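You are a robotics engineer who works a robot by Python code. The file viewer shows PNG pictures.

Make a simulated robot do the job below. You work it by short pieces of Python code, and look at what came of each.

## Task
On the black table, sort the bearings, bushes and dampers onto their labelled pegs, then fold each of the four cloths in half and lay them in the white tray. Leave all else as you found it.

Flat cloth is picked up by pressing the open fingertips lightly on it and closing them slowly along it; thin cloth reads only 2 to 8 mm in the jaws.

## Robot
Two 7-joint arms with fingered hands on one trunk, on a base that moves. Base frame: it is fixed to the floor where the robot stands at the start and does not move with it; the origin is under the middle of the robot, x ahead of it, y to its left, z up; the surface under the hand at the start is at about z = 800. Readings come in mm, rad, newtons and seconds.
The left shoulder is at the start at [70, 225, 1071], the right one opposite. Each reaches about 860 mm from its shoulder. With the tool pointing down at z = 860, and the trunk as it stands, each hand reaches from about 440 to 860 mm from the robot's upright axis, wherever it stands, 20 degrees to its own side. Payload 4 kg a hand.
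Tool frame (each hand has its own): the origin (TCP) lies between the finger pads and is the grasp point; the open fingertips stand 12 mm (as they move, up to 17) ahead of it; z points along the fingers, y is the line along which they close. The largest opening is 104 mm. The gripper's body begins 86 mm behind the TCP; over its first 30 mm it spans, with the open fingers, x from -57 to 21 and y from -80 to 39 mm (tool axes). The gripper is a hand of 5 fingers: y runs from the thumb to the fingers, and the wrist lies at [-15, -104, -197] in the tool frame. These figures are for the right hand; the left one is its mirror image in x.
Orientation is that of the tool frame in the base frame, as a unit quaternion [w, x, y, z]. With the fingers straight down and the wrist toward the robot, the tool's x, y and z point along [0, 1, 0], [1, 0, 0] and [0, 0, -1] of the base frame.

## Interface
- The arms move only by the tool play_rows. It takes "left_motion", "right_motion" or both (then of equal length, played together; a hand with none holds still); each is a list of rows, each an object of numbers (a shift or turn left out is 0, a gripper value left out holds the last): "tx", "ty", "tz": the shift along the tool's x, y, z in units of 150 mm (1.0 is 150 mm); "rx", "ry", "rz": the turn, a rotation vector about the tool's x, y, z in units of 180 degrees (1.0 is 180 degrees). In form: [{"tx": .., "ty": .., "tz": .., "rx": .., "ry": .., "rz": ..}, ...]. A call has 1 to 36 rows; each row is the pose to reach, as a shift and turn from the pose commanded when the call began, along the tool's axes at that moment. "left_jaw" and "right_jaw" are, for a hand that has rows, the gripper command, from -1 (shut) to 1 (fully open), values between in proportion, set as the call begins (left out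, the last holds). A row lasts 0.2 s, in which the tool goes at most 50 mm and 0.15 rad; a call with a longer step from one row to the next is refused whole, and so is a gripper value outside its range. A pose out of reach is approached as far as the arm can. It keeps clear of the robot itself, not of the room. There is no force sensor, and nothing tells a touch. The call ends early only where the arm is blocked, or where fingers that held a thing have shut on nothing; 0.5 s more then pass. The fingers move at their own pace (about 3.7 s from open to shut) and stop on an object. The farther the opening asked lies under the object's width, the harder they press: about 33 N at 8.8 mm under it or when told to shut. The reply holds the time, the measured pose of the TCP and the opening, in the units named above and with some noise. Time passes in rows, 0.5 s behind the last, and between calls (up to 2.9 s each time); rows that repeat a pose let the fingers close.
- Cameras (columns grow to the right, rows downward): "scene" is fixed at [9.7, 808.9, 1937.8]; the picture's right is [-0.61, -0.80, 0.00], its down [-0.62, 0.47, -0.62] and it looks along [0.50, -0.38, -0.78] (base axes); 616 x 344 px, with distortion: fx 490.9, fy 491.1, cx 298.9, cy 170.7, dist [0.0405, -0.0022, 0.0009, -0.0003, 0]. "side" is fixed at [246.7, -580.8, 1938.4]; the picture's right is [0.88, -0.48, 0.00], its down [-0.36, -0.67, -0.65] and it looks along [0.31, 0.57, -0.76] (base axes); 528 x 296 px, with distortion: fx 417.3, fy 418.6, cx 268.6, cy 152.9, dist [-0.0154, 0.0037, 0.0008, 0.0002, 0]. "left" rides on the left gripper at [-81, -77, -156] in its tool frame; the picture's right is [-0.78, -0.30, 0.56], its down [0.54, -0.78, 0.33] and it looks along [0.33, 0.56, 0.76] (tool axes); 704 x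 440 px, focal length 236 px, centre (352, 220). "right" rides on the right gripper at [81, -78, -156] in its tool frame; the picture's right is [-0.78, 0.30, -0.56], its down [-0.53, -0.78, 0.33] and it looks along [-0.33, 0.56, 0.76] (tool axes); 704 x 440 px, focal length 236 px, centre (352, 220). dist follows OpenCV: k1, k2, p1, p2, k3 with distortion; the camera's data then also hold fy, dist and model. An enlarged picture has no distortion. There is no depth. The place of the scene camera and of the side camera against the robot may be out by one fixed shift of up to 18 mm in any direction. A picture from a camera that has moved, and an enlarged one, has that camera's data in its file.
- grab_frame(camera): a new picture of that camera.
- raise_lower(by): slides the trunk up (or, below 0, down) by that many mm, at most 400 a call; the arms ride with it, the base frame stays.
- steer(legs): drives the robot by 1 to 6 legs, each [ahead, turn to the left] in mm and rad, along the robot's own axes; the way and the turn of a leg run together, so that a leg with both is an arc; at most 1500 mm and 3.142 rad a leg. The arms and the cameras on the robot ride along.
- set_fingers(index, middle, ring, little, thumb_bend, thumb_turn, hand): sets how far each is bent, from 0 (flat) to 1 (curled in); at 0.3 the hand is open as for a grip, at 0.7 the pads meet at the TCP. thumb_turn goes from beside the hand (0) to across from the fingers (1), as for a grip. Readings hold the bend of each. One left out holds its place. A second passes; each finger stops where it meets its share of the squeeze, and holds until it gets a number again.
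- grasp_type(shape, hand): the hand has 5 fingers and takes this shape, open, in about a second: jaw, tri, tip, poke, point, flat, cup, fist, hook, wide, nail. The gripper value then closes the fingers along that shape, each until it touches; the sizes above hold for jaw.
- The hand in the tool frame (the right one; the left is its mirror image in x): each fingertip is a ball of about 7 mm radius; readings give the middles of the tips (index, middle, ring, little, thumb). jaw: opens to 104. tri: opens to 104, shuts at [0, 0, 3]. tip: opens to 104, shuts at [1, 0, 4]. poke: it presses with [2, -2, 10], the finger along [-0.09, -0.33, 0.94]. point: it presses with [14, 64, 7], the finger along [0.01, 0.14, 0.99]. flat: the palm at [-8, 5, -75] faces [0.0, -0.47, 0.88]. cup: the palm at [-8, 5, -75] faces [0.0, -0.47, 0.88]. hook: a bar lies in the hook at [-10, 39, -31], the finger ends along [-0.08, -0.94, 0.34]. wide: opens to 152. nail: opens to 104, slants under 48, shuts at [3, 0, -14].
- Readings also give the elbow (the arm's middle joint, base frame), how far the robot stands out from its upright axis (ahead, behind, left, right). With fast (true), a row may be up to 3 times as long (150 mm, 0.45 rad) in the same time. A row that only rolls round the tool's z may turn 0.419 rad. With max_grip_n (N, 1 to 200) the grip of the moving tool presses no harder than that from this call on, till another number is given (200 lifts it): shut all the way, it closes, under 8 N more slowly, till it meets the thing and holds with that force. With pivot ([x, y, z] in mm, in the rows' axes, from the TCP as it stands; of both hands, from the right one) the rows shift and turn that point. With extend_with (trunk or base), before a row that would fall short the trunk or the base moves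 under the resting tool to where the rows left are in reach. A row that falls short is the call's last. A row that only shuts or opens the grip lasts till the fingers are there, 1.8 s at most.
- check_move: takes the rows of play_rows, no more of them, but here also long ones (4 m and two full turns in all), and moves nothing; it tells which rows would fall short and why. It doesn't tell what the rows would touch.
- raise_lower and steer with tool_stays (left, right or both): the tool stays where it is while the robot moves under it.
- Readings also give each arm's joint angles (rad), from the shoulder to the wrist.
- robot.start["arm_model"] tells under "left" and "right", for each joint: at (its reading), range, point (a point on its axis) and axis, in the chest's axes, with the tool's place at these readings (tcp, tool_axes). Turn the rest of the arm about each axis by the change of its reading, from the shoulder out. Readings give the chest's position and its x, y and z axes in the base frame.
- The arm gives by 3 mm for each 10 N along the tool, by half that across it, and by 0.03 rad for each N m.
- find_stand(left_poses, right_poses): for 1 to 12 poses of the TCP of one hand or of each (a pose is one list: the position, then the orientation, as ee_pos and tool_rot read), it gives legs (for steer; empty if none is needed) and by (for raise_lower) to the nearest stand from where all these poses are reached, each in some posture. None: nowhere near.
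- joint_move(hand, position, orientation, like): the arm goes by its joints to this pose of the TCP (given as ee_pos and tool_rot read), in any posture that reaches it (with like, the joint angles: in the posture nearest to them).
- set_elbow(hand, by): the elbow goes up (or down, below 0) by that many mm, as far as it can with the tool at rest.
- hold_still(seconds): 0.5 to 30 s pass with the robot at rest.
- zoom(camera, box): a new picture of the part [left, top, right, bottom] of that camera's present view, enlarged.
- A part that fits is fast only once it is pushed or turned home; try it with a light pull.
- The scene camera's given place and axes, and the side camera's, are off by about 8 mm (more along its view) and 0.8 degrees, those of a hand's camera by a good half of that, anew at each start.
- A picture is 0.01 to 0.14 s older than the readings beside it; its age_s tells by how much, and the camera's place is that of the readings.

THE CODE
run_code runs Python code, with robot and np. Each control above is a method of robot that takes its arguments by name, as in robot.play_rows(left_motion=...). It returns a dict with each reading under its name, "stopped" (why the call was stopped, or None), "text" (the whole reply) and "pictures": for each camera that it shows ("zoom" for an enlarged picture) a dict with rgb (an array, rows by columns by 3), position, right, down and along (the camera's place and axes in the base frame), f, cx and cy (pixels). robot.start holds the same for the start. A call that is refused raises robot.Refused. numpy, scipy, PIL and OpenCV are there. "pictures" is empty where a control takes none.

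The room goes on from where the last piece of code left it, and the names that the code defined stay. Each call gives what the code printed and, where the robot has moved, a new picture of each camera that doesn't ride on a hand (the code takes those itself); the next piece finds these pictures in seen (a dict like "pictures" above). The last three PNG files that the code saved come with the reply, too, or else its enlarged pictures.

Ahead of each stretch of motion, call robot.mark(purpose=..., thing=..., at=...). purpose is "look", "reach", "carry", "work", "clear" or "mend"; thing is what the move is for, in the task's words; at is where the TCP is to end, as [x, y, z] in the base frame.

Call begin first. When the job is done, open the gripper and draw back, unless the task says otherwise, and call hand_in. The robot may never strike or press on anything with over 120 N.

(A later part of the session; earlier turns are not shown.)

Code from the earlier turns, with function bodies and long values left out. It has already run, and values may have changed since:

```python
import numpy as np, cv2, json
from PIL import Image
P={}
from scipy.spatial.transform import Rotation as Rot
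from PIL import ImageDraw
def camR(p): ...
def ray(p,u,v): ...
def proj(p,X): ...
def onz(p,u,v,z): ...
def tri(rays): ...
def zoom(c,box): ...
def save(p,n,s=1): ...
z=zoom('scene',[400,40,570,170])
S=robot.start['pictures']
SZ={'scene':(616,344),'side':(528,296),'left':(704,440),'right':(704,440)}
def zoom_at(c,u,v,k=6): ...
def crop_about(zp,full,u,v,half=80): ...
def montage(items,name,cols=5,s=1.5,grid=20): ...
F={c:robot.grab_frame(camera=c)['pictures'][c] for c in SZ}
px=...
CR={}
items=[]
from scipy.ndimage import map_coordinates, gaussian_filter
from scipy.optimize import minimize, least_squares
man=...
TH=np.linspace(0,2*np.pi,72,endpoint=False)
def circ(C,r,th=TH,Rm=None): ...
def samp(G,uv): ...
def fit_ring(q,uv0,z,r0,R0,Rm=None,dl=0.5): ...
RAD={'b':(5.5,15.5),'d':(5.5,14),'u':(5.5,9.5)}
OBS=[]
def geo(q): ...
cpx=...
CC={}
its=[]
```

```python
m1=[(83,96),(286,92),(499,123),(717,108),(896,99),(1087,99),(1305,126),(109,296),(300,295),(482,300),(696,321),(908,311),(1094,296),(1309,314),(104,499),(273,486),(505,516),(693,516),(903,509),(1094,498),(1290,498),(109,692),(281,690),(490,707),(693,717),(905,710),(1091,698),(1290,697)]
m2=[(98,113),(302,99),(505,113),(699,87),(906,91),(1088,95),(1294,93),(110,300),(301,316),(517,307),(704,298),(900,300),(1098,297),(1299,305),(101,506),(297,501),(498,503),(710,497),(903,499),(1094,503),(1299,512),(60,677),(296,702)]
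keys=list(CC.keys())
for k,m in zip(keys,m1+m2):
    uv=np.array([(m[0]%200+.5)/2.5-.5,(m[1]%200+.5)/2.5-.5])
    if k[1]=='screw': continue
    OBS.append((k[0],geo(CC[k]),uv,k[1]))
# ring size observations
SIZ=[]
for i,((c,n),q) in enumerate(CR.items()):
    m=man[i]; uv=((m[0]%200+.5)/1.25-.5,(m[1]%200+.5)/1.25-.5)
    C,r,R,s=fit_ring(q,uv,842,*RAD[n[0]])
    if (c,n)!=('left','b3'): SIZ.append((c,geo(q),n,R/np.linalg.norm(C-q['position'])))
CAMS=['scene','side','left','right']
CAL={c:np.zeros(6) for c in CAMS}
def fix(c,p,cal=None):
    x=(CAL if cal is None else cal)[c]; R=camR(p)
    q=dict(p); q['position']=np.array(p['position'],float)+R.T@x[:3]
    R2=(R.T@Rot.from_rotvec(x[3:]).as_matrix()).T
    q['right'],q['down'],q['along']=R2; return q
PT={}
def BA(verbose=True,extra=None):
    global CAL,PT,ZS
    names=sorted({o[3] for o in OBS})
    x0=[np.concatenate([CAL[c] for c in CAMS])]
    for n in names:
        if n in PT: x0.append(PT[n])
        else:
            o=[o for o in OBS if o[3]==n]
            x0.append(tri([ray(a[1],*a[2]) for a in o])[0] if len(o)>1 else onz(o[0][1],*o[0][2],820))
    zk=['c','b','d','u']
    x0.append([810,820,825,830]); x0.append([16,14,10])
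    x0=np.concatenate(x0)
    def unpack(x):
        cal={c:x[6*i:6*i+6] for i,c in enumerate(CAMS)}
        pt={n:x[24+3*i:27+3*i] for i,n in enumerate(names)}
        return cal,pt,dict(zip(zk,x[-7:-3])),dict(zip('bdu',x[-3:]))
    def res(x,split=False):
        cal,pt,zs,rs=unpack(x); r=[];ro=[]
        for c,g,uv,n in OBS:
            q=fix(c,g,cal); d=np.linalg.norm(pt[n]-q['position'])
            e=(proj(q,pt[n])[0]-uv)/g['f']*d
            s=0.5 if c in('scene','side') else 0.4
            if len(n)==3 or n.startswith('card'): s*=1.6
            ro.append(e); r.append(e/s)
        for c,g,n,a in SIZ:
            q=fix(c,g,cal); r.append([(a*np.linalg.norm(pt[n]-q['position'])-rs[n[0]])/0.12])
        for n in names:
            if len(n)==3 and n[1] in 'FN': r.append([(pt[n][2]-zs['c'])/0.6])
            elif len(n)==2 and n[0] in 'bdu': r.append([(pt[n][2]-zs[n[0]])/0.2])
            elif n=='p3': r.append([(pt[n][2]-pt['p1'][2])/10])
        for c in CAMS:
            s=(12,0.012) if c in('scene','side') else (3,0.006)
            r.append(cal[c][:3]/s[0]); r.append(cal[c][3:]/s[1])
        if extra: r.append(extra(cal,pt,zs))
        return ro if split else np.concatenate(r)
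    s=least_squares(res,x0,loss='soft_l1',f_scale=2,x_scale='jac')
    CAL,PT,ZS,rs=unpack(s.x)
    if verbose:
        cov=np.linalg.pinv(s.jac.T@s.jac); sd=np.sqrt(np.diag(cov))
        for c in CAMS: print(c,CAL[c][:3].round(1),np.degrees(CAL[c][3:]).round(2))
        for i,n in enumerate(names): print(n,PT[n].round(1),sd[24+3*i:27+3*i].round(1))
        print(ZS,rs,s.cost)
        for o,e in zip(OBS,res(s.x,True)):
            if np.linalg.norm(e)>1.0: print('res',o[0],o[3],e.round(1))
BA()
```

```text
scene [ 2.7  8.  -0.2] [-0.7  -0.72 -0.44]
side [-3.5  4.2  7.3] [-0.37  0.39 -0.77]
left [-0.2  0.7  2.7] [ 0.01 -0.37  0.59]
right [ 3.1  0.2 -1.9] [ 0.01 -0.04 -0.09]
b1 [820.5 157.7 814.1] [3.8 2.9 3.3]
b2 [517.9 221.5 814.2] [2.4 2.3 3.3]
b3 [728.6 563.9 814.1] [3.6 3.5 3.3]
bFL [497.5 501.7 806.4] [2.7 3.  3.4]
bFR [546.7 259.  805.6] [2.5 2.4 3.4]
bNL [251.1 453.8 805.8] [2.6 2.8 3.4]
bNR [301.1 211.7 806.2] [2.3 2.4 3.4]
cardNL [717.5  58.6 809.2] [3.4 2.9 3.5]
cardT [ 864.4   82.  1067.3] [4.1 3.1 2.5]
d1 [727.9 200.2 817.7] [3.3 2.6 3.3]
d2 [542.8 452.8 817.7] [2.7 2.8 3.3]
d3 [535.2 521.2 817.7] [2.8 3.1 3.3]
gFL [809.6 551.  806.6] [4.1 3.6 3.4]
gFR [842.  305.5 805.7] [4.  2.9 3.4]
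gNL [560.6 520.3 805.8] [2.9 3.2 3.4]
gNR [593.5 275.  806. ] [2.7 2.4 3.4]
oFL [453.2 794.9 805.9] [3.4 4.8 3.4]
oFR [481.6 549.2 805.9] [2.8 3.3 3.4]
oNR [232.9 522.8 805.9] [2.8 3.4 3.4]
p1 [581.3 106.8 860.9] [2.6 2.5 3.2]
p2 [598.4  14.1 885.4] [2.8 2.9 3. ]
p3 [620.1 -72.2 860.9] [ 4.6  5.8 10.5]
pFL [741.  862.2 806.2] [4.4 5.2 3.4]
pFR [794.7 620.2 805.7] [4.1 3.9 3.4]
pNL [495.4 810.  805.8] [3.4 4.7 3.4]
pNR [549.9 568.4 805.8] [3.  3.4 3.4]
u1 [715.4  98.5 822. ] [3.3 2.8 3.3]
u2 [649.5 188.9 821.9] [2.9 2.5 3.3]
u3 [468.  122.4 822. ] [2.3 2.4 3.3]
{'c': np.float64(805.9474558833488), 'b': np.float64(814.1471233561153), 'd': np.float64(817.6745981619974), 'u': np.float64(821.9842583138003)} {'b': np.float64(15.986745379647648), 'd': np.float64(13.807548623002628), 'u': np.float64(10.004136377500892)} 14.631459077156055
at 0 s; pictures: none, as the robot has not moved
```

```python
def ortho(q,x0,x1,y0,y1,z,s=1.0,grid=100):
    xs=np.arange(x1,x0,-1/s); ys=np.arange(y1,y0,-1/s)
    X,Y=np.meshgrid(xs,ys,indexing='ij')
    W=np.c_[X.ravel(),Y.ravel(),np.full(X.size,z)]
    uv=proj(q,W).astype(np.float32).reshape(X.shape+(2,))
    bad=(((W-q['position'])@q['along'])<=1).reshape(X.shape); uv[bad]=-10
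    im=cv2.remap(q['rgb'],uv[...,0],uv[...,1],cv2.INTER_CUBIC)
    if not grid: return im
    im=Image.fromarray(im); d=ImageDraw.Draw(im)
    for x in range(int(np.ceil(x0/grid))*grid,int(x1),grid):
        d.line([0,(x1-x)*s,im.width,(x1-x)*s],fill=(90,160,90)); d.text((2,(x1-x)*s),str(x),fill=(255,255,0))
    for y in range(int(np.ceil(y0/grid))*grid,int(y1),grid):
        d.line([(y1-y)*s,0,(y1-y)*s,im.height],fill=(90,160,90)); d.text(((y1-y)*s+2,2),str(y),fill=(255,255,0))
    return np.array(im)
save(ortho(fix('scene',F['scene']),0,1050,-800,1000,803,0.8),'a.png')
save(ortho(fix('side',F['side']),0,1050,-800,1000,803,0.8),'b.png')
z1=zoom('right',[280,160,440,370]); z2=zoom('left',[270,150,430,370])
save(np.vstack([z1['rgb'],z2['rgb']]),'c.png',1.3)
```

```text
at 0 s; pictures: a.png, b.png, c.png
```

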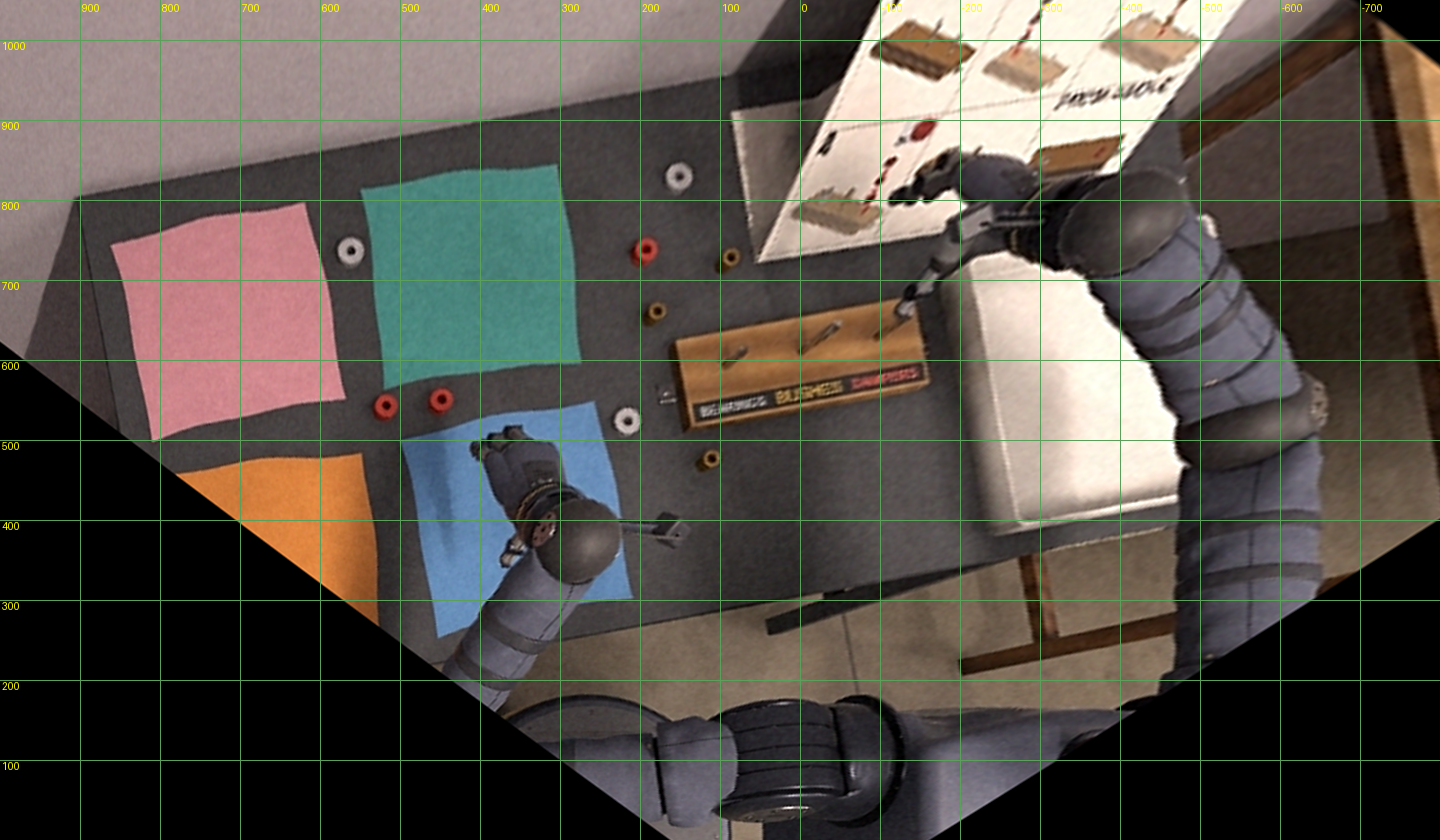

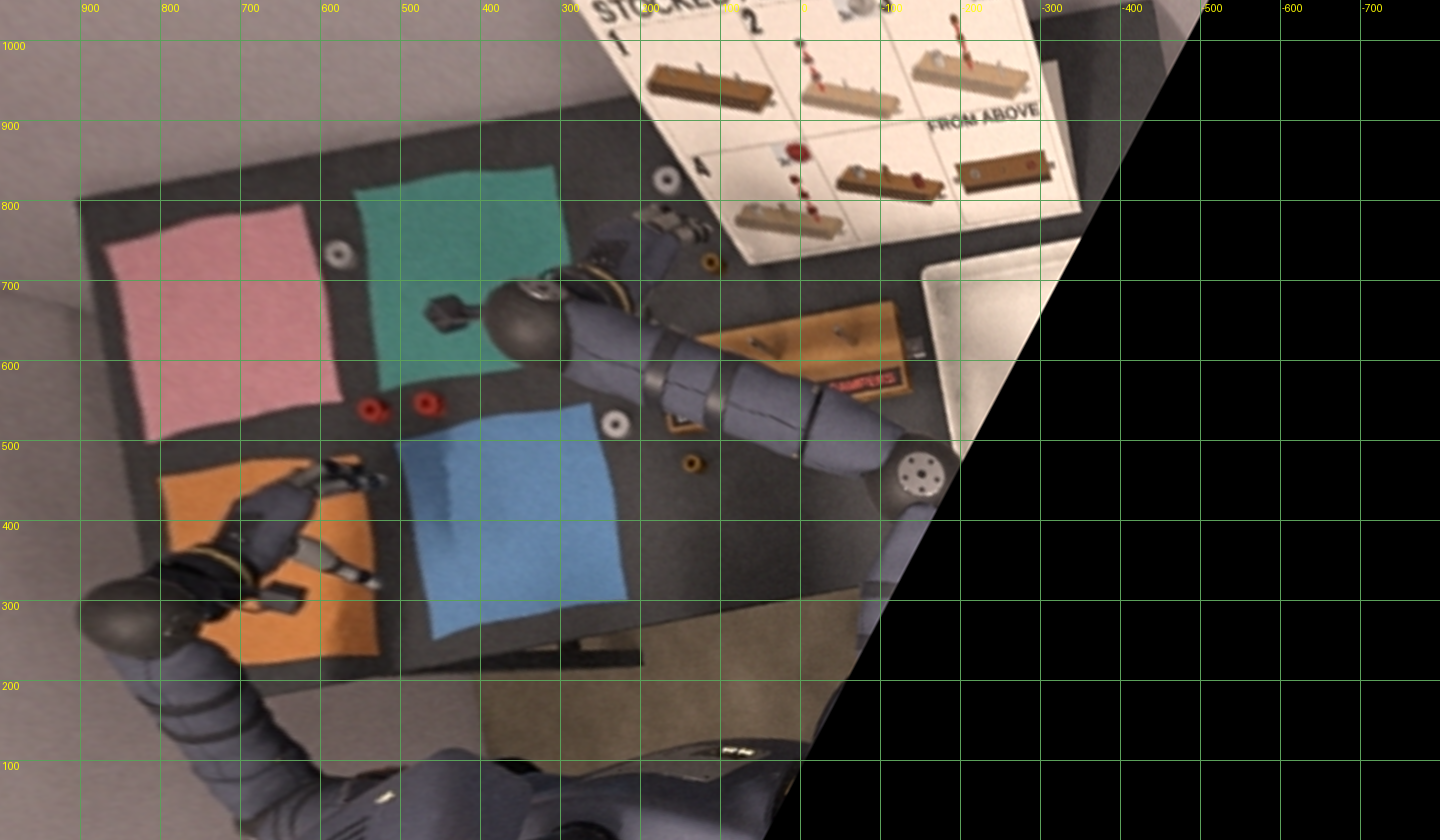

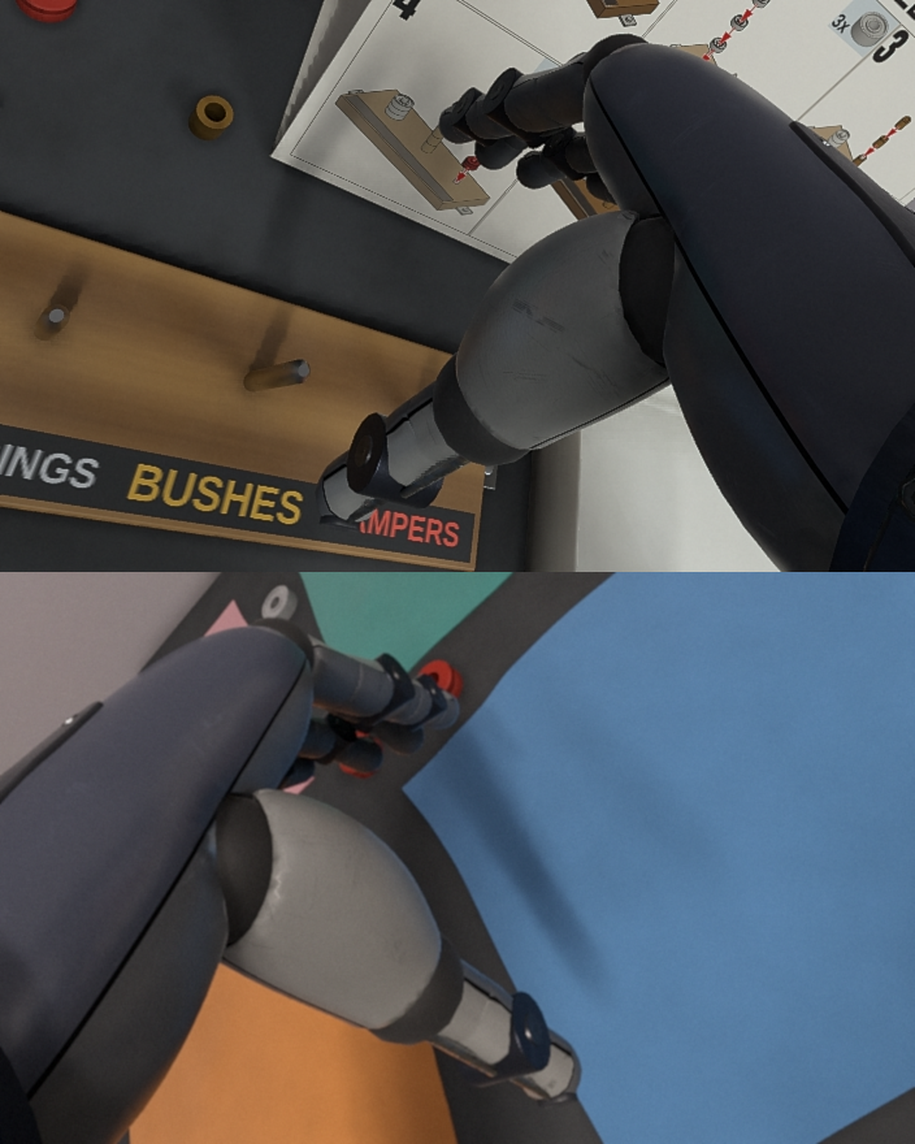

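```python
Z1=zoom('side',[0,100,260,296]); Z2=zoom('scene',[380,130,616,344]); 
def overlay(q,name,s=2):
    im=Image.fromarray(q['rgb']).resize((q['rgb'].shape[1]*s,q['rgb'].shape[0]*s),Image.BICUBIC); d=ImageDraw.Draw(im)
    for (r,z,col) in [(270,250,(255,0,0)),(270,0,(255,128,0)),(150,800,(0,255,0)),(150,1071,(0,255,255))]:
        uv=proj(q,circ(np.array([0,0,z]),r))*s
        for a in uv: d.ellipse([a[0]-1.5,a[1]-1.5,a[0]+1.5,a[1]+1.5],fill=col)
    for z in range(0,1500,100):
        a=proj(q,[0,0,z])[0]*s; d.text(tuple(a),str(z),fill=(255,255,0))
    im.save(name)
overlay(fix('side',Z1),'a.png'); overlay(fix('scene',Z2),'b.png')
sd=fix('side',F['side']); sc=fix('scene',F['scene'])
print('left wall foot',onz(sd,220/2.5,472/2.5,0),onz(sd,290/2.5,436/2.5,0))
print('leg L',onz(sd,350/2.5,548/2.5,0),'leg R',onz(sc,1053/2.2,515/2.2,0))
print('wall corner rays',[onz(sd,u/2.5,v/2.5,z).round() for u,v in[(470,137)] for z in (0,400,800)], [onz(sd,455/2.5,0,z).round() for z in (400,600,800,1000,1200)])
print('table',onz(sd,547/2.5,118/2.5,803),onz(sd,1218/2.5,685/2.5,803),onz(sc,184/2.2,580/2.2,803),onz(sd,497/2.5,700/2.5,803),onz(sd,275/2.5,385/2.5,803))
```

```text
left wall foot [  14.27977032 1079.73103725    0.        ] [ 180.11254581 1106.87107721    0.        ]
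leg L [213.79178497 753.36776512   0.        ] leg R [ 444.33082802 -511.1723695     0.        ]
wall corner rays [array([ 955., 1969.,    0.]), array([ 808., 1441.,  400.]), array([661., 913., 800.])] [array([ 994., 2040.,  400.]), array([ 896., 1698.,  600.]), array([ 798., 1355.,  800.]), array([ 700., 1013., 1000.]), array([ 602.,  671., 1200.])]
table [801.79713579 898.2772587  803.        ] [1049.73291809 -438.66970699  803.        ] [800.46711864 904.20435581 803.        ] [313.50782523 -68.03374958 803.        ] [211.93459759 504.22978568 803.        ]
at 0 s; pictures: a.png, b.png
```

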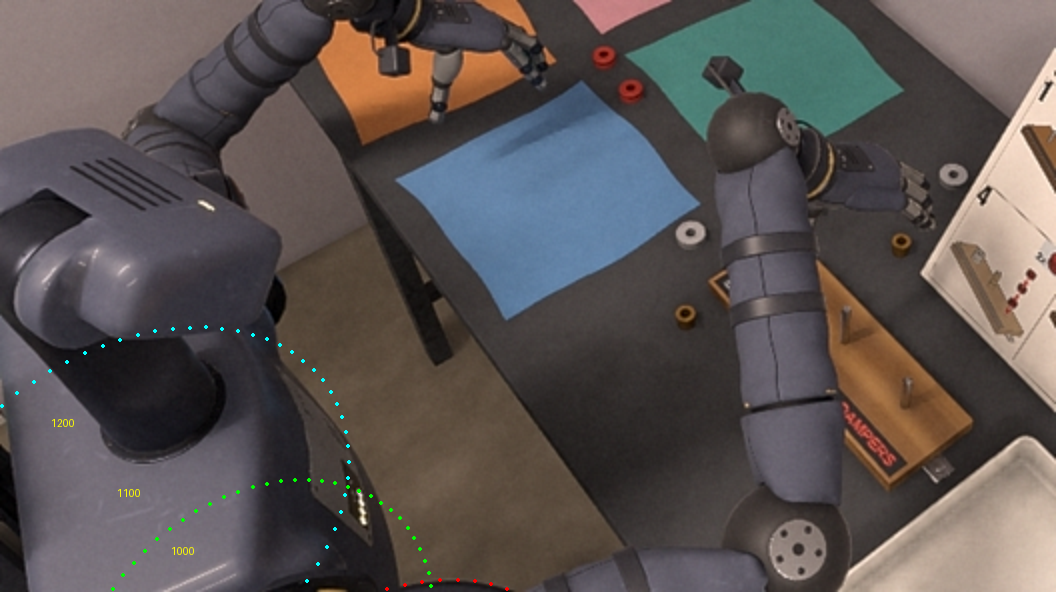

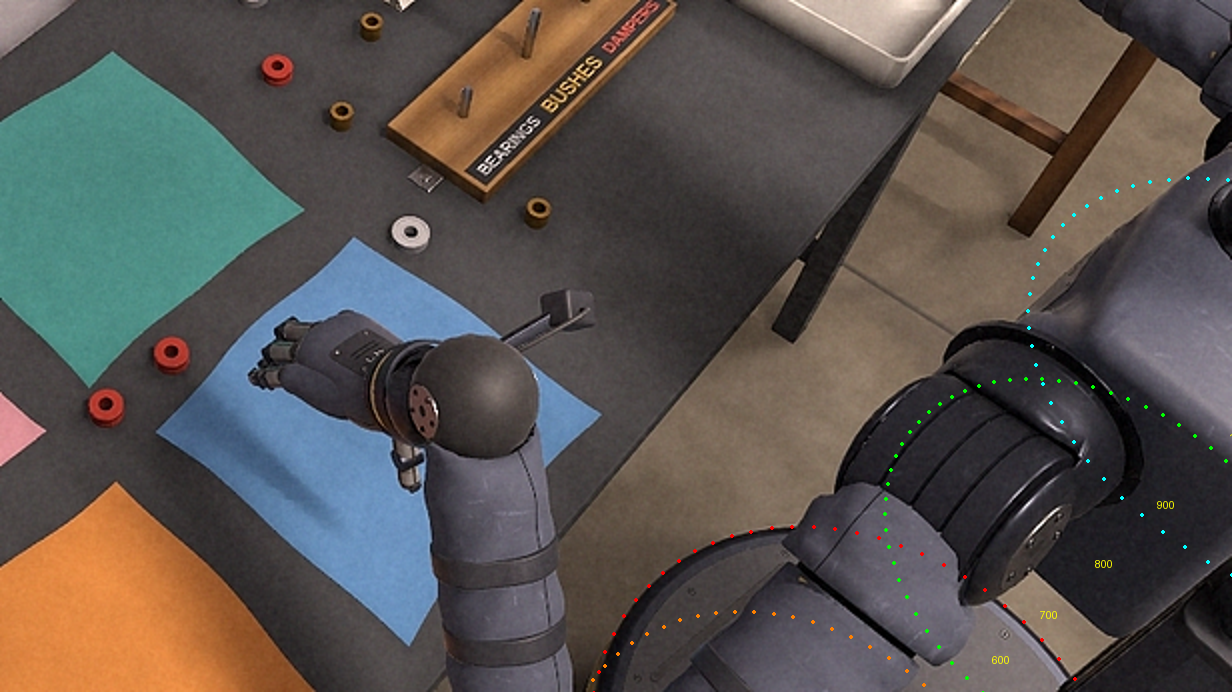

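```python
AM=robot.start['arm_model']
def fk(h,q):
    m=AM[h]; R=np.eye(3); t=np.zeros(3); pts=[];axs=[]
    for i in range(7):
        p=R@np.array(m['point'][i])+t; a=R@np.array(m['axis'][i]); a/=np.linalg.norm(a)
        pts.append(p); axs.append(a)
        Ri=Rot.from_rotvec(a*(q[i]-m['at'][i])).as_matrix()
        R=Ri@R; t=Ri@(t-p)+p
    return R@np.array(m['tcp'])+t, R@np.array(m['tool_axes']).T, np.array(pts), np.array(axs)
def Rz(a): return Rot.from_euler('z',a,degrees=True).as_matrix()
R0=np.array([[0,1,0],[1,0,0],[0,0,-1.]]).T
def Rtool(yaw,pitch=0,roll=0):
    # yaw about base z; pitch>0 swings the fingers forward; roll>0 swings the fingers to the left
    return Rz(yaw)@Rot.from_euler('y',-pitch,degrees=True).as_matrix()@Rot.from_euler('x',roll,degrees=True).as_matrix()@R0
def ik(h,p,R,base=(0,0,0),cz=1071,q0=None,marg=0.05):
    B=Rz(base[2]); pl=B.T@(np.array(p,float)-[base[0],base[1],cz]); Rl=B.T@R
    rg=np.array(AM[h]['range']); lo=rg[:,0]+marg; hi=rg[:,1]-marg
    q=np.clip(np.array(q0 if q0 is not None else ([0.8,0.5,0.2,1.5,0.8,-1.5,0.6] if False else AM[h]['at']),float),lo,hi)
    for it in range(120):
        t,Rt,pts,axs=fk(h,q)
        e=np.r_[pl-t,200*Rot.from_matrix(Rl@Rt.T).as_rotvec()]
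        if np.linalg.norm(e)<0.2: break
        J=np.vstack([np.cross(axs,t-pts).T,200*axs.T])
        w=np.ones(7)
        for k in range(2):
            Jw=J*w; dq=w*(Jw.T@np.linalg.solve(Jw@Jw.T+100*np.eye(6),e))
            blocked=((q<=lo+1e-6)&(dq<0))|((q>=hi-1e-6)&(dq>0))
            if not blocked.any(): break
            w[blocked]=0
        dq*=min(1,0.3/np.abs(dq).max()); q=np.clip(q+dq,lo,hi)
    return q,np.linalg.norm(e),B@pts[3]+[base[0],base[1],cz]
for base in [(0,0,0),(50,10,10),(70,15,15)]:
    print(base)
    for n,yaw in [('b1',0),('b2',0),('b3',25),('u1',20),('u2',0),('u3',0),('d1',0),('d2',15),('d3',20),('p1',0),('p2',-10),('p3',-15)]:
        q,e,el=ik('left',PT[n],Rtool(yaw),base); print(' ',n,q.round(2),round(e,1),el.round())
```

```text
(0, 0, 0)
  b1 [ 1.49 -0.1  -0.83  0.08  0.75 -0.81  0.1 ] 8.6 [ 397.  214. 1025.]
  b2 [ 0.63  0.79 -0.61  2.12  0.61 -1.58  0.8 ] 0.0 [226. 450. 887.]
  b3 [ 1.34  0.56 -0.51  0.25  0.62 -0.93  0.01] 0.1 [ 351.  393. 1025.]
  u1 [ 1.13  0.15 -0.88  1.11  0.33 -1.51  0.98] 0.0 [372. 259. 942.]
  u2 [ 0.92  0.52 -0.73  1.58  0.57 -1.47  0.63] 0.0 [313. 376. 905.]
  u3 [ 0.74  0.59 -0.84  2.26  0.47 -1.83  1.04] 0.0 [271. 395. 872.]
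  d1 [ 1.06  0.38 -0.74  1.17  0.58 -1.3   0.46] 0.0 [349. 335. 933.]
  d2 [ 0.4   1.1  -0.23  1.8   0.83 -1.31  0.58] 0.2 [147. 516. 936.]
  d3 [ 0.3   1.15 -0.11  1.68  0.88 -1.25  0.51] 0.0 [130. 525. 947.]
  p1 [ 0.98  0.44 -0.84  1.84  0.54 -1.72  0.88] 0.1 [330. 353. 912.]
  p2 [ 1.11  0.24 -0.92  1.65  0.58 -1.66  0.8 ] 0.0 [366. 288. 938.]
  p3 [ 1.15  0.03 -1.    1.37  0.54 -1.51  0.75] 0.0 [376. 218. 946.]
(50, 10, 10)
  b1 [ 1.43 -0.24 -0.81  0.12  0.65 -0.88  0.2 ] 1.3 [ 407.  207. 1040.]
  b2 [ 0.72  0.61 -0.78  2.15  0.55 -1.65  0.8 ] 0.0 [240. 453. 872.]
  b3 [ 1.21  0.49 -0.59  0.61  0.62 -1.07  0.18] 0.0 [334. 435. 983.]
  u1 [ 1.13 -0.02 -0.99  1.14  0.33 -1.54  1.03] 0.0 [383. 272. 942.]
  u2 [ 0.96  0.35 -0.86  1.62  0.54 -1.5   0.67] 0.0 [324. 388. 901.]
  u3 [ 0.82  0.41 -1.03  2.27  0.44 -1.88  1.08] 0.1 [289. 398. 868.]
  d1 [ 1.08  0.22 -0.85  1.22  0.56 -1.33  0.51] 0.0 [358. 352. 929.]
  d2 [ 0.58  0.95 -0.43  1.87  0.77 -1.39  0.58] 0.1 [156. 525. 915.]
  d3 [ 0.53  1.02 -0.34  1.76  0.82 -1.32  0.52] 0.0 [136. 536. 928.]
  p1 [ 1.02  0.26 -0.97  1.86  0.53 -1.75  0.92] 0.0 [344. 362. 912.]
  p2 [ 1.15  0.06 -1.04  1.66  0.59 -1.67  0.86] 0.0 [380. 298. 944.]
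  p3 [ 1.17 -0.15 -1.12  1.37  0.55 -1.51  0.81] 0.0 [388. 228. 953.]
(70, 15, 15)
  b1 [ 1.43 -0.34 -0.85  0.12  0.66 -0.88  0.22] 2.2 [ 406.  210. 1040.]
  b2 [ 0.76  0.53 -0.85  2.15  0.54 -1.67  0.8 ] 0.0 [243. 453. 868.]
  b3 [ 1.22  0.41 -0.63  0.64  0.62 -1.09  0.2 ] 0.1 [332. 443. 980.]
  u1 [ 1.14 -0.12 -1.04  1.13  0.34 -1.54  1.04] 0.0 [384. 274. 945.]
  u2 [ 0.98  0.27 -0.92  1.62  0.54 -1.5   0.68] 0.0 [326. 390. 901.]
  u3 [ 0.85  0.33 -1.1   2.26  0.43 -1.88  1.09] 0.0 [293. 399. 868.]
  d1 [ 1.09  0.14 -0.9   1.22  0.56 -1.33  0.53] 0.0 [359. 355. 930.]
  d2 [ 0.65  0.86 -0.51  1.88  0.74 -1.42  0.57] 0.0 [160. 524. 905.]
  d3 [ 0.62  0.94 -0.43  1.77  0.78 -1.36  0.51] 0.1 [139. 536. 917.]
  p1 [ 1.04  0.18 -1.04  1.85  0.54 -1.74  0.94] 0.0 [347. 365. 915.]
  p2 [ 1.17 -0.03 -1.1   1.64  0.61 -1.66  0.88] 0.0 [382. 303. 950.]
  p3 [ 1.18 -0.25 -1.17  1.35  0.57 -1.5   0.82] 0.1 [390. 231. 958.]
at 0 s; pictures: none, as the robot has not moved
```

```python
def ring_obs(c,n,add=True,k=None,full=None,z=None,C=None):
    full=full or robot.grab_frame(camera=c)['pictures'][c]
    C=PT[n] if C is None else C
    uv=proj(fix(c,full),C)[0]; W,H=SZ[c]
    if not(8<uv[0]<W-8 and 8<uv[1]<H-8) or (C-full['position'])@full['along']<20: return None
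    r0,R0_={'b':(5.85,16),'d':(5.85,13.8),'u':(5.85,10)}[n[0]]
    ext=np.abs(proj(fix(c,full),circ(C,R0_))-uv).max()
    k=k or float(np.clip(60/ext,1,6))
    zp=zoom_at(c,uv[0],uv[1],k); q=crop_about(zp,full,uv[0],uv[1],100); qf=fix(c,q)
    G=gaussian_filter(q['rgb'].astype(float).max(2),1.0)
    best=(-1e9,None)
    for dx in np.arange(-5,5.1,.5):
        for dy in np.arange(-5,5.1,.5):
            Cc=C+[dx,dy,0]
            a=samp(G,proj(qf,circ(Cc,r0+.6)))-samp(G,proj(qf,circ(Cc,r0-.6))); b=samp(G,proj(qf,circ(Cc,R0_-.6)))-samp(G,proj(qf,circ(Cc,R0_+.6)))
            s=(np.sign(a)*np.sqrt(abs(a))).mean()+(np.sign(b)*np.sqrt(abs(b))).mean()
            if s>best[0]: best=(s,Cc)
    Cf,r,R,s=fit_ring(qf,proj(qf,best[1])[0],C[2],r0,R0_,dl=0.4)
    ok=s>9 and abs(r-r0)<.5 and abs(R-R0_)<.7
    if ok and add:
        OBS.append((c,geo(q),proj(qf,Cf)[0],n))
    print(c,n,(Cf-C).round(1),round(r,2),round(R,2),round(s,1),ok)
    return (c+' '+n,q,np.vstack([proj(qf,circ(Cf,r)[::3]),proj(qf,circ(Cf,R)[::3])])),Cf,ok
def show(r,keys=('left_ee_pos','left_tool_rot','left_gripper_width','left_elbow','right_ee_pos','right_tool_rot','right_gripper_width','right_elbow','robot x, y, heading','chest position')):
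    print('t',r['time_s'],'stopped',r['stopped'],{k:r[k] for k in keys if k in r})
RINGS=['b1','b2','b3','u1','u2','u3','d1','d2','d3']
print(robot.grab_frame(camera='left')['text'])
robot.mark(purpose='reach',thing='bearing',at=[518,222,812])
r=robot.raise_lower(by=100); show(r)
its=[]
for c,ns in (('left',['b1','b2','u2','u3','d1','d2']),('right',['b1','b2','u1','u2','u3','d1'])):
    for n in ns:
        o=ring_obs(c,n)
        if o: its.append(o[0])
r=robot.steer(legs=[[70,0]]); show(r); print(r['text'])
for c,ns in (('left',['b1','b2','u2','u3','d1','d2']),('right',['b1','b2','u1','u2','u3','d1'])):
    for n in ns:
        o=ring_obs(c,n,add=False)
        if o: its.append(o[0])
montage(its,'a.png',cols=7,s=1)
```

```text
taken
t 1.8 stopped None {'left_ee_pos': [370.9, 415.5, 1019.8], 'left_tool_rot': [0.001, 0.706, 0.708, -0.001], 'left_gripper_width': 103.8, 'left_elbow': [51.0, 513.0, 1009.0], 'right_ee_pos': [610.1, 28.3, 1090.9], 'right_tool_rot': [0.001, 0.708, 0.707, -0.001], 'right_gripper_width': 103.8, 'right_elbow': [400.0, -248.0, 1159.0], 'robot x, y, heading': [-2.2, 0.8, 0.001], 'chest position': [0.5, 0.5, 1169.8]}
left b1 [ 1.3 -0.2  0. ] 5.78 16.05 11.4 True
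left b2 [ 0.5 -0.2  0. ] 5.78 16.03 14.6 True
left u2 [ 0.9 -0.2  0. ] 5.77 10.04 12.9 True
left u3 [ 0.4 -0.5  0. ] 5.8 10.03 15.3 True
left d1 [ 1.  -0.1  0. ] 5.75 14.0 11.9 True
left d2 [0.4 0.2 0. ] 5.74 13.97 11.4 True
right b1 [0.7 0.4 0. ] 5.84 15.95 14.1 True
right b2 [0.1 0.5 0. ] 5.8 15.99 17.2 True
right u1 [0.5 0.2 0. ] 5.83 10.0 13.3 True
right u2 [0.3 0.4 0. ] 5.84 9.99 15.2 True
right u3 [-0.1  0.1  0. ] 5.83 10.02 22.5 True
right d1 [0.5 0.5 0. ] 5.82 13.91 14.9 True
t 3.2 stopped None {'left_ee_pos': [442.3, 415.6, 1019.1], 'left_tool_rot': [-0.001, 0.706, 0.708, -0.002], 'left_gripper_width': 103.8, 'left_elbow': [120.0, 514.0, 1009.0], 'right_ee_pos': [681.9, 28.5, 1088.9], 'right_tool_rot': [-0.001, 0.708, 0.706, -0.002], 'right_gripper_width': 103.8, 'right_elbow': [469.0, -248.0, 1158.0], 'robot x, y, heading': [70.0, -3.7, -0.008], 'chest position': [72.2, 0.4, 1169.7]}
time_s: 3.2
left_ee_pos: [442.3, 415.6, 1019.1]
left_tool_rot: [-0.001, 0.706, 0.708, -0.002]
left_gripper_width: 103.8
left_shape: jaw
left_bend: [0.3, 0.3, 0.3, 0.3, 0.3, 0.97]
left_fingertips: [[-5.7, 57.9, 3.2], [10.7, 58.4, 3.9], [27.9, 60.8, 0.0], [42.7, 56.2, -19.2], [-0.5, -58.6, 1.3]]
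left_joint angles: [-0.206, 1.019, 0.784, 2.337, 1.216, -1.714, 0.337]
left_elbow: [120.0, 514.0, 1009.0]
right_ee_pos: [681.9, 28.5, 1088.9]
right_tool_rot: [-0.001, 0.708, 0.706, -0.002]
right_gripper_width: 103.8
right_shape: jaw
right_bend: [0.3, 0.3, 0.3, 0.3, 0.3, 0.97]
right_fingertips: [[6.3, 58.4, 3.1], [-11.1, 59.3, 3.3], [-27.7, 59.8, 0.5], [-43.4, 56.6, -19.3], [0.4, -59.2, 2.6]]
right_joint angles: [1.51, 0.124, -1.107, 1.426, 0.812, -1.745, 1.063]
right_elbow: [469.0, -248.0, 1158.0]
trunk travel left (down, up): [-665.0, 275.0]
robot x, y, heading: [70.0, -3.7, -0.008]
stands out: [690.0, 270.0, 590.0, 320.0]
chest position: [72.2, 0.4, 1169.7]
chest axes: [[1.0, 0.0, -0.003], [0.0, 1.0, -0.0003], [0.003, 0.0003, 1.0]]
left b1 [ 1.2 -0.5  0. ] 5.8 16.03 13.2 True
left b2 [ 0.5 -0.5  0. ] 5.76 16.05 15.8 True
left u2 [ 0.8 -0.5  0. ] 5.79 10.04 14.3 True
left u3 [ 0.4 -0.8  0. ] 5.78 10.03 14.8 True
left d1 [ 0.9 -0.4  0. ] 5.77 13.99 12.5 True
left d2 [ 0.4 -0.2  0. ] 5.75 13.92 13.3 True
right b1 [0.6 0.1 0. ] 5.85 15.94 15.5 True
right b2 [0.1 0.1 0. ] 5.73 15.92 12.7 True
right u1 [ 0.4 -0.   0. ] 5.82 9.98 13.6 True
right u2 [0.2 0.1 0. ] 5.83 10.0 17.0 True
right d1 [0.4 0.2 0. ] 5.83 13.91 13.9 True
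at 3 s; pictures: scene, side, a.png
```

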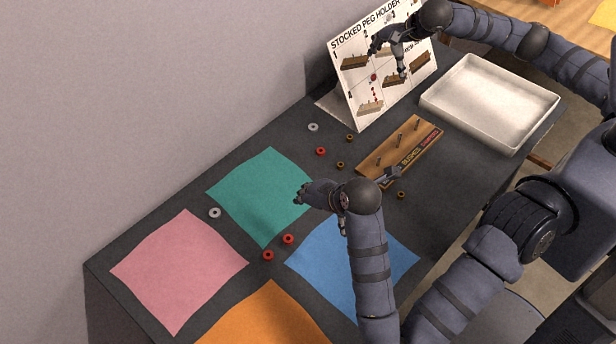

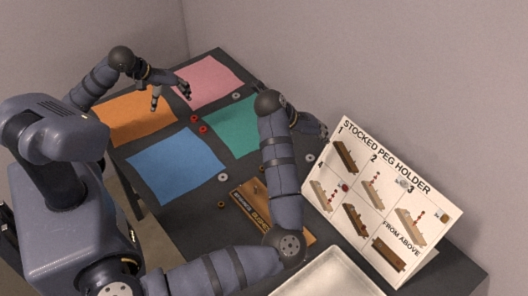

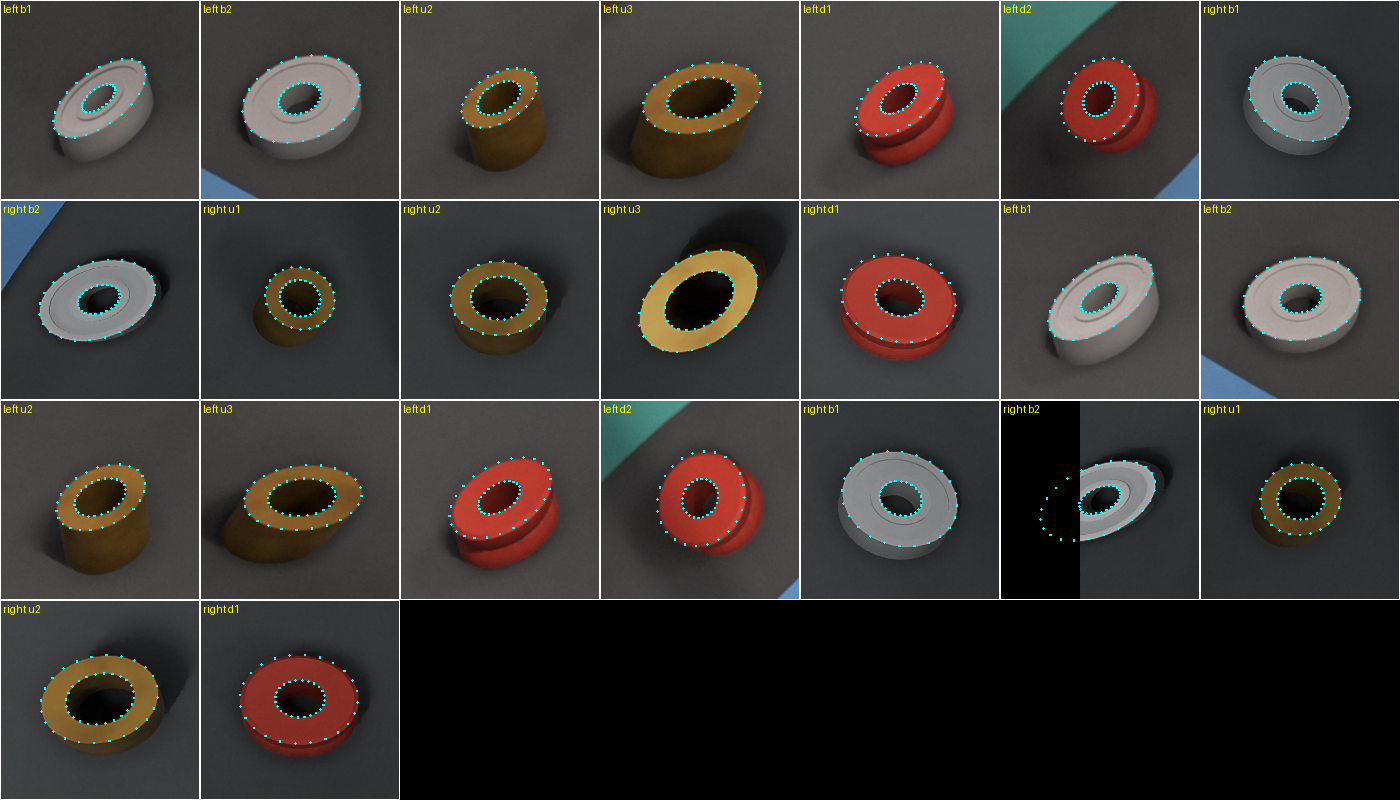

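```python
ST=r
def q2R(q): return Rot.from_quat([q[1],q[2],q[3],q[0]]).as_matrix()
def R2q(R):
    x,y,z,w=Rot.from_matrix(R).as_quat(); return [float(w),float(x),float(y),float(z)]
def pose(h,r=None):
    r=r or ST; return np.array(r[h+'_ee_pos'],float),q2R(r[h+'_tool_rot'])
def tips(h,r=None):
    r=r or ST; p,R=pose(h,r); return np.array(r[h+'_fingertips'])@R.T+p
def sphere(q,C,rad):
    d=C-q['position']; d/=np.linalg.norm(d); a=np.cross(d,[0.3,0.2,1]); a/=np.linalg.norm(a); b=np.cross(d,a)
    return proj(q,C+rad*(np.outer(np.cos(TH[::2]),a)+np.outer(np.sin(TH[::2]),b)))
def look(c,X,k=6,half=100,full=None):
    full=full or robot.grab_frame(camera=c)['pictures'][c]
    uv=proj(fix(c,full),X)[0]
    return crop_about(zoom_at(c,uv[0],uv[1],k),full,uv[0],uv[1],half)
for c,ns in (('left',['b1','b2','u2','u3','d1','d2']),('right',['b1','u1','u2','d1'])):
    for n in ns: ring_obs(c,n)
BA(False); print(CAL,ZS)
its=[]
for h in('left','right'):
    T=tips(h)
    for c in(h,'scene','side'):
        for i in(0,4):
            q=look(c,T[i],k=4 if c==h else 6); qf=fix(c,q)
            its.append((f'{h} {i} {c}',q,np.vstack([sphere(qf,t,7) for t in (T[:3] if i==0 else T[4:])])))
montage(its,'a.png',cols=6,s=1.2)
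z=zoom('scene',[405,45,575,165]); save(z,'b.png',2); ZT=z
its=[];PG={}
for c in('scene','side','left','right'):
    for n in('p1','p2','p3'):
        X=PT[n] if n!='p3' else np.array([615,-79,870.])
        full=robot.grab_frame(camera=c)['pictures'][c]; uv=proj(fix(c,full),X)[0]
        if 0<uv[0]<SZ[c][0] and 0<uv[1]<SZ[c][1]:
            q=look(c,X,half=50); PG[c,n]=q; its.append((c+' '+n,q,proj(fix(c,q),X)))
montage(its,'c.png',cols=6,s=2)
```

```text
left b1 [ 1.2 -0.5  0. ] 5.8 16.03 12.4 True
left b2 [ 0.5 -0.5  0. ] 5.76 16.05 16.9 True
left u2 [ 0.8 -0.5  0. ] 5.79 10.04 15.1 True
left u3 [ 0.4 -0.8  0. ] 5.79 10.03 14.9 True
left d1 [ 0.9 -0.4  0. ] 5.77 13.98 12.7 True
left d2 [ 0.4 -0.2  0. ] 5.75 13.92 12.5 True
right b1 [0.6 0.1 0. ] 5.84 15.94 15.2 True
right u1 [ 0.4 -0.   0. ] 5.82 9.97 14.1 True
right u2 [0.2 0.1 0. ] 5.83 10.0 16.6 True
right d1 [0.4 0.2 0. ] 5.83 13.91 14.9 True
{'scene': array([-6.08717600e-01,  7.52183462e+00, -3.90104077e+00, -1.22656066e-02,
       -1.02145326e-02, -5.14442584e-03]), 'side': array([-5.24160983,  5.04354569,  1.79471282, -0.00682169,  0.00920303,
       -0.01108408]), 'left': array([-3.42034473e-01,  9.40360657e-01,  3.06981836e+00,  1.50194709e-03,
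       -5.45629971e-03,  1.35552135e-02]), 'right': array([ 3.61107126e+00,  2.16033998e-01, -1.60391120e+00, -2.54505344e-03,
        1.89407962e-03, -3.80247363e-04])} {'c': np.float64(804.3457389172962), 'b': np.float64(812.6627301161906), 'd': np.float64(816.1612670638011), 'u': np.float64(820.5603558055511)}
at 3 s; pictures: a.png, b.png, c.png
```

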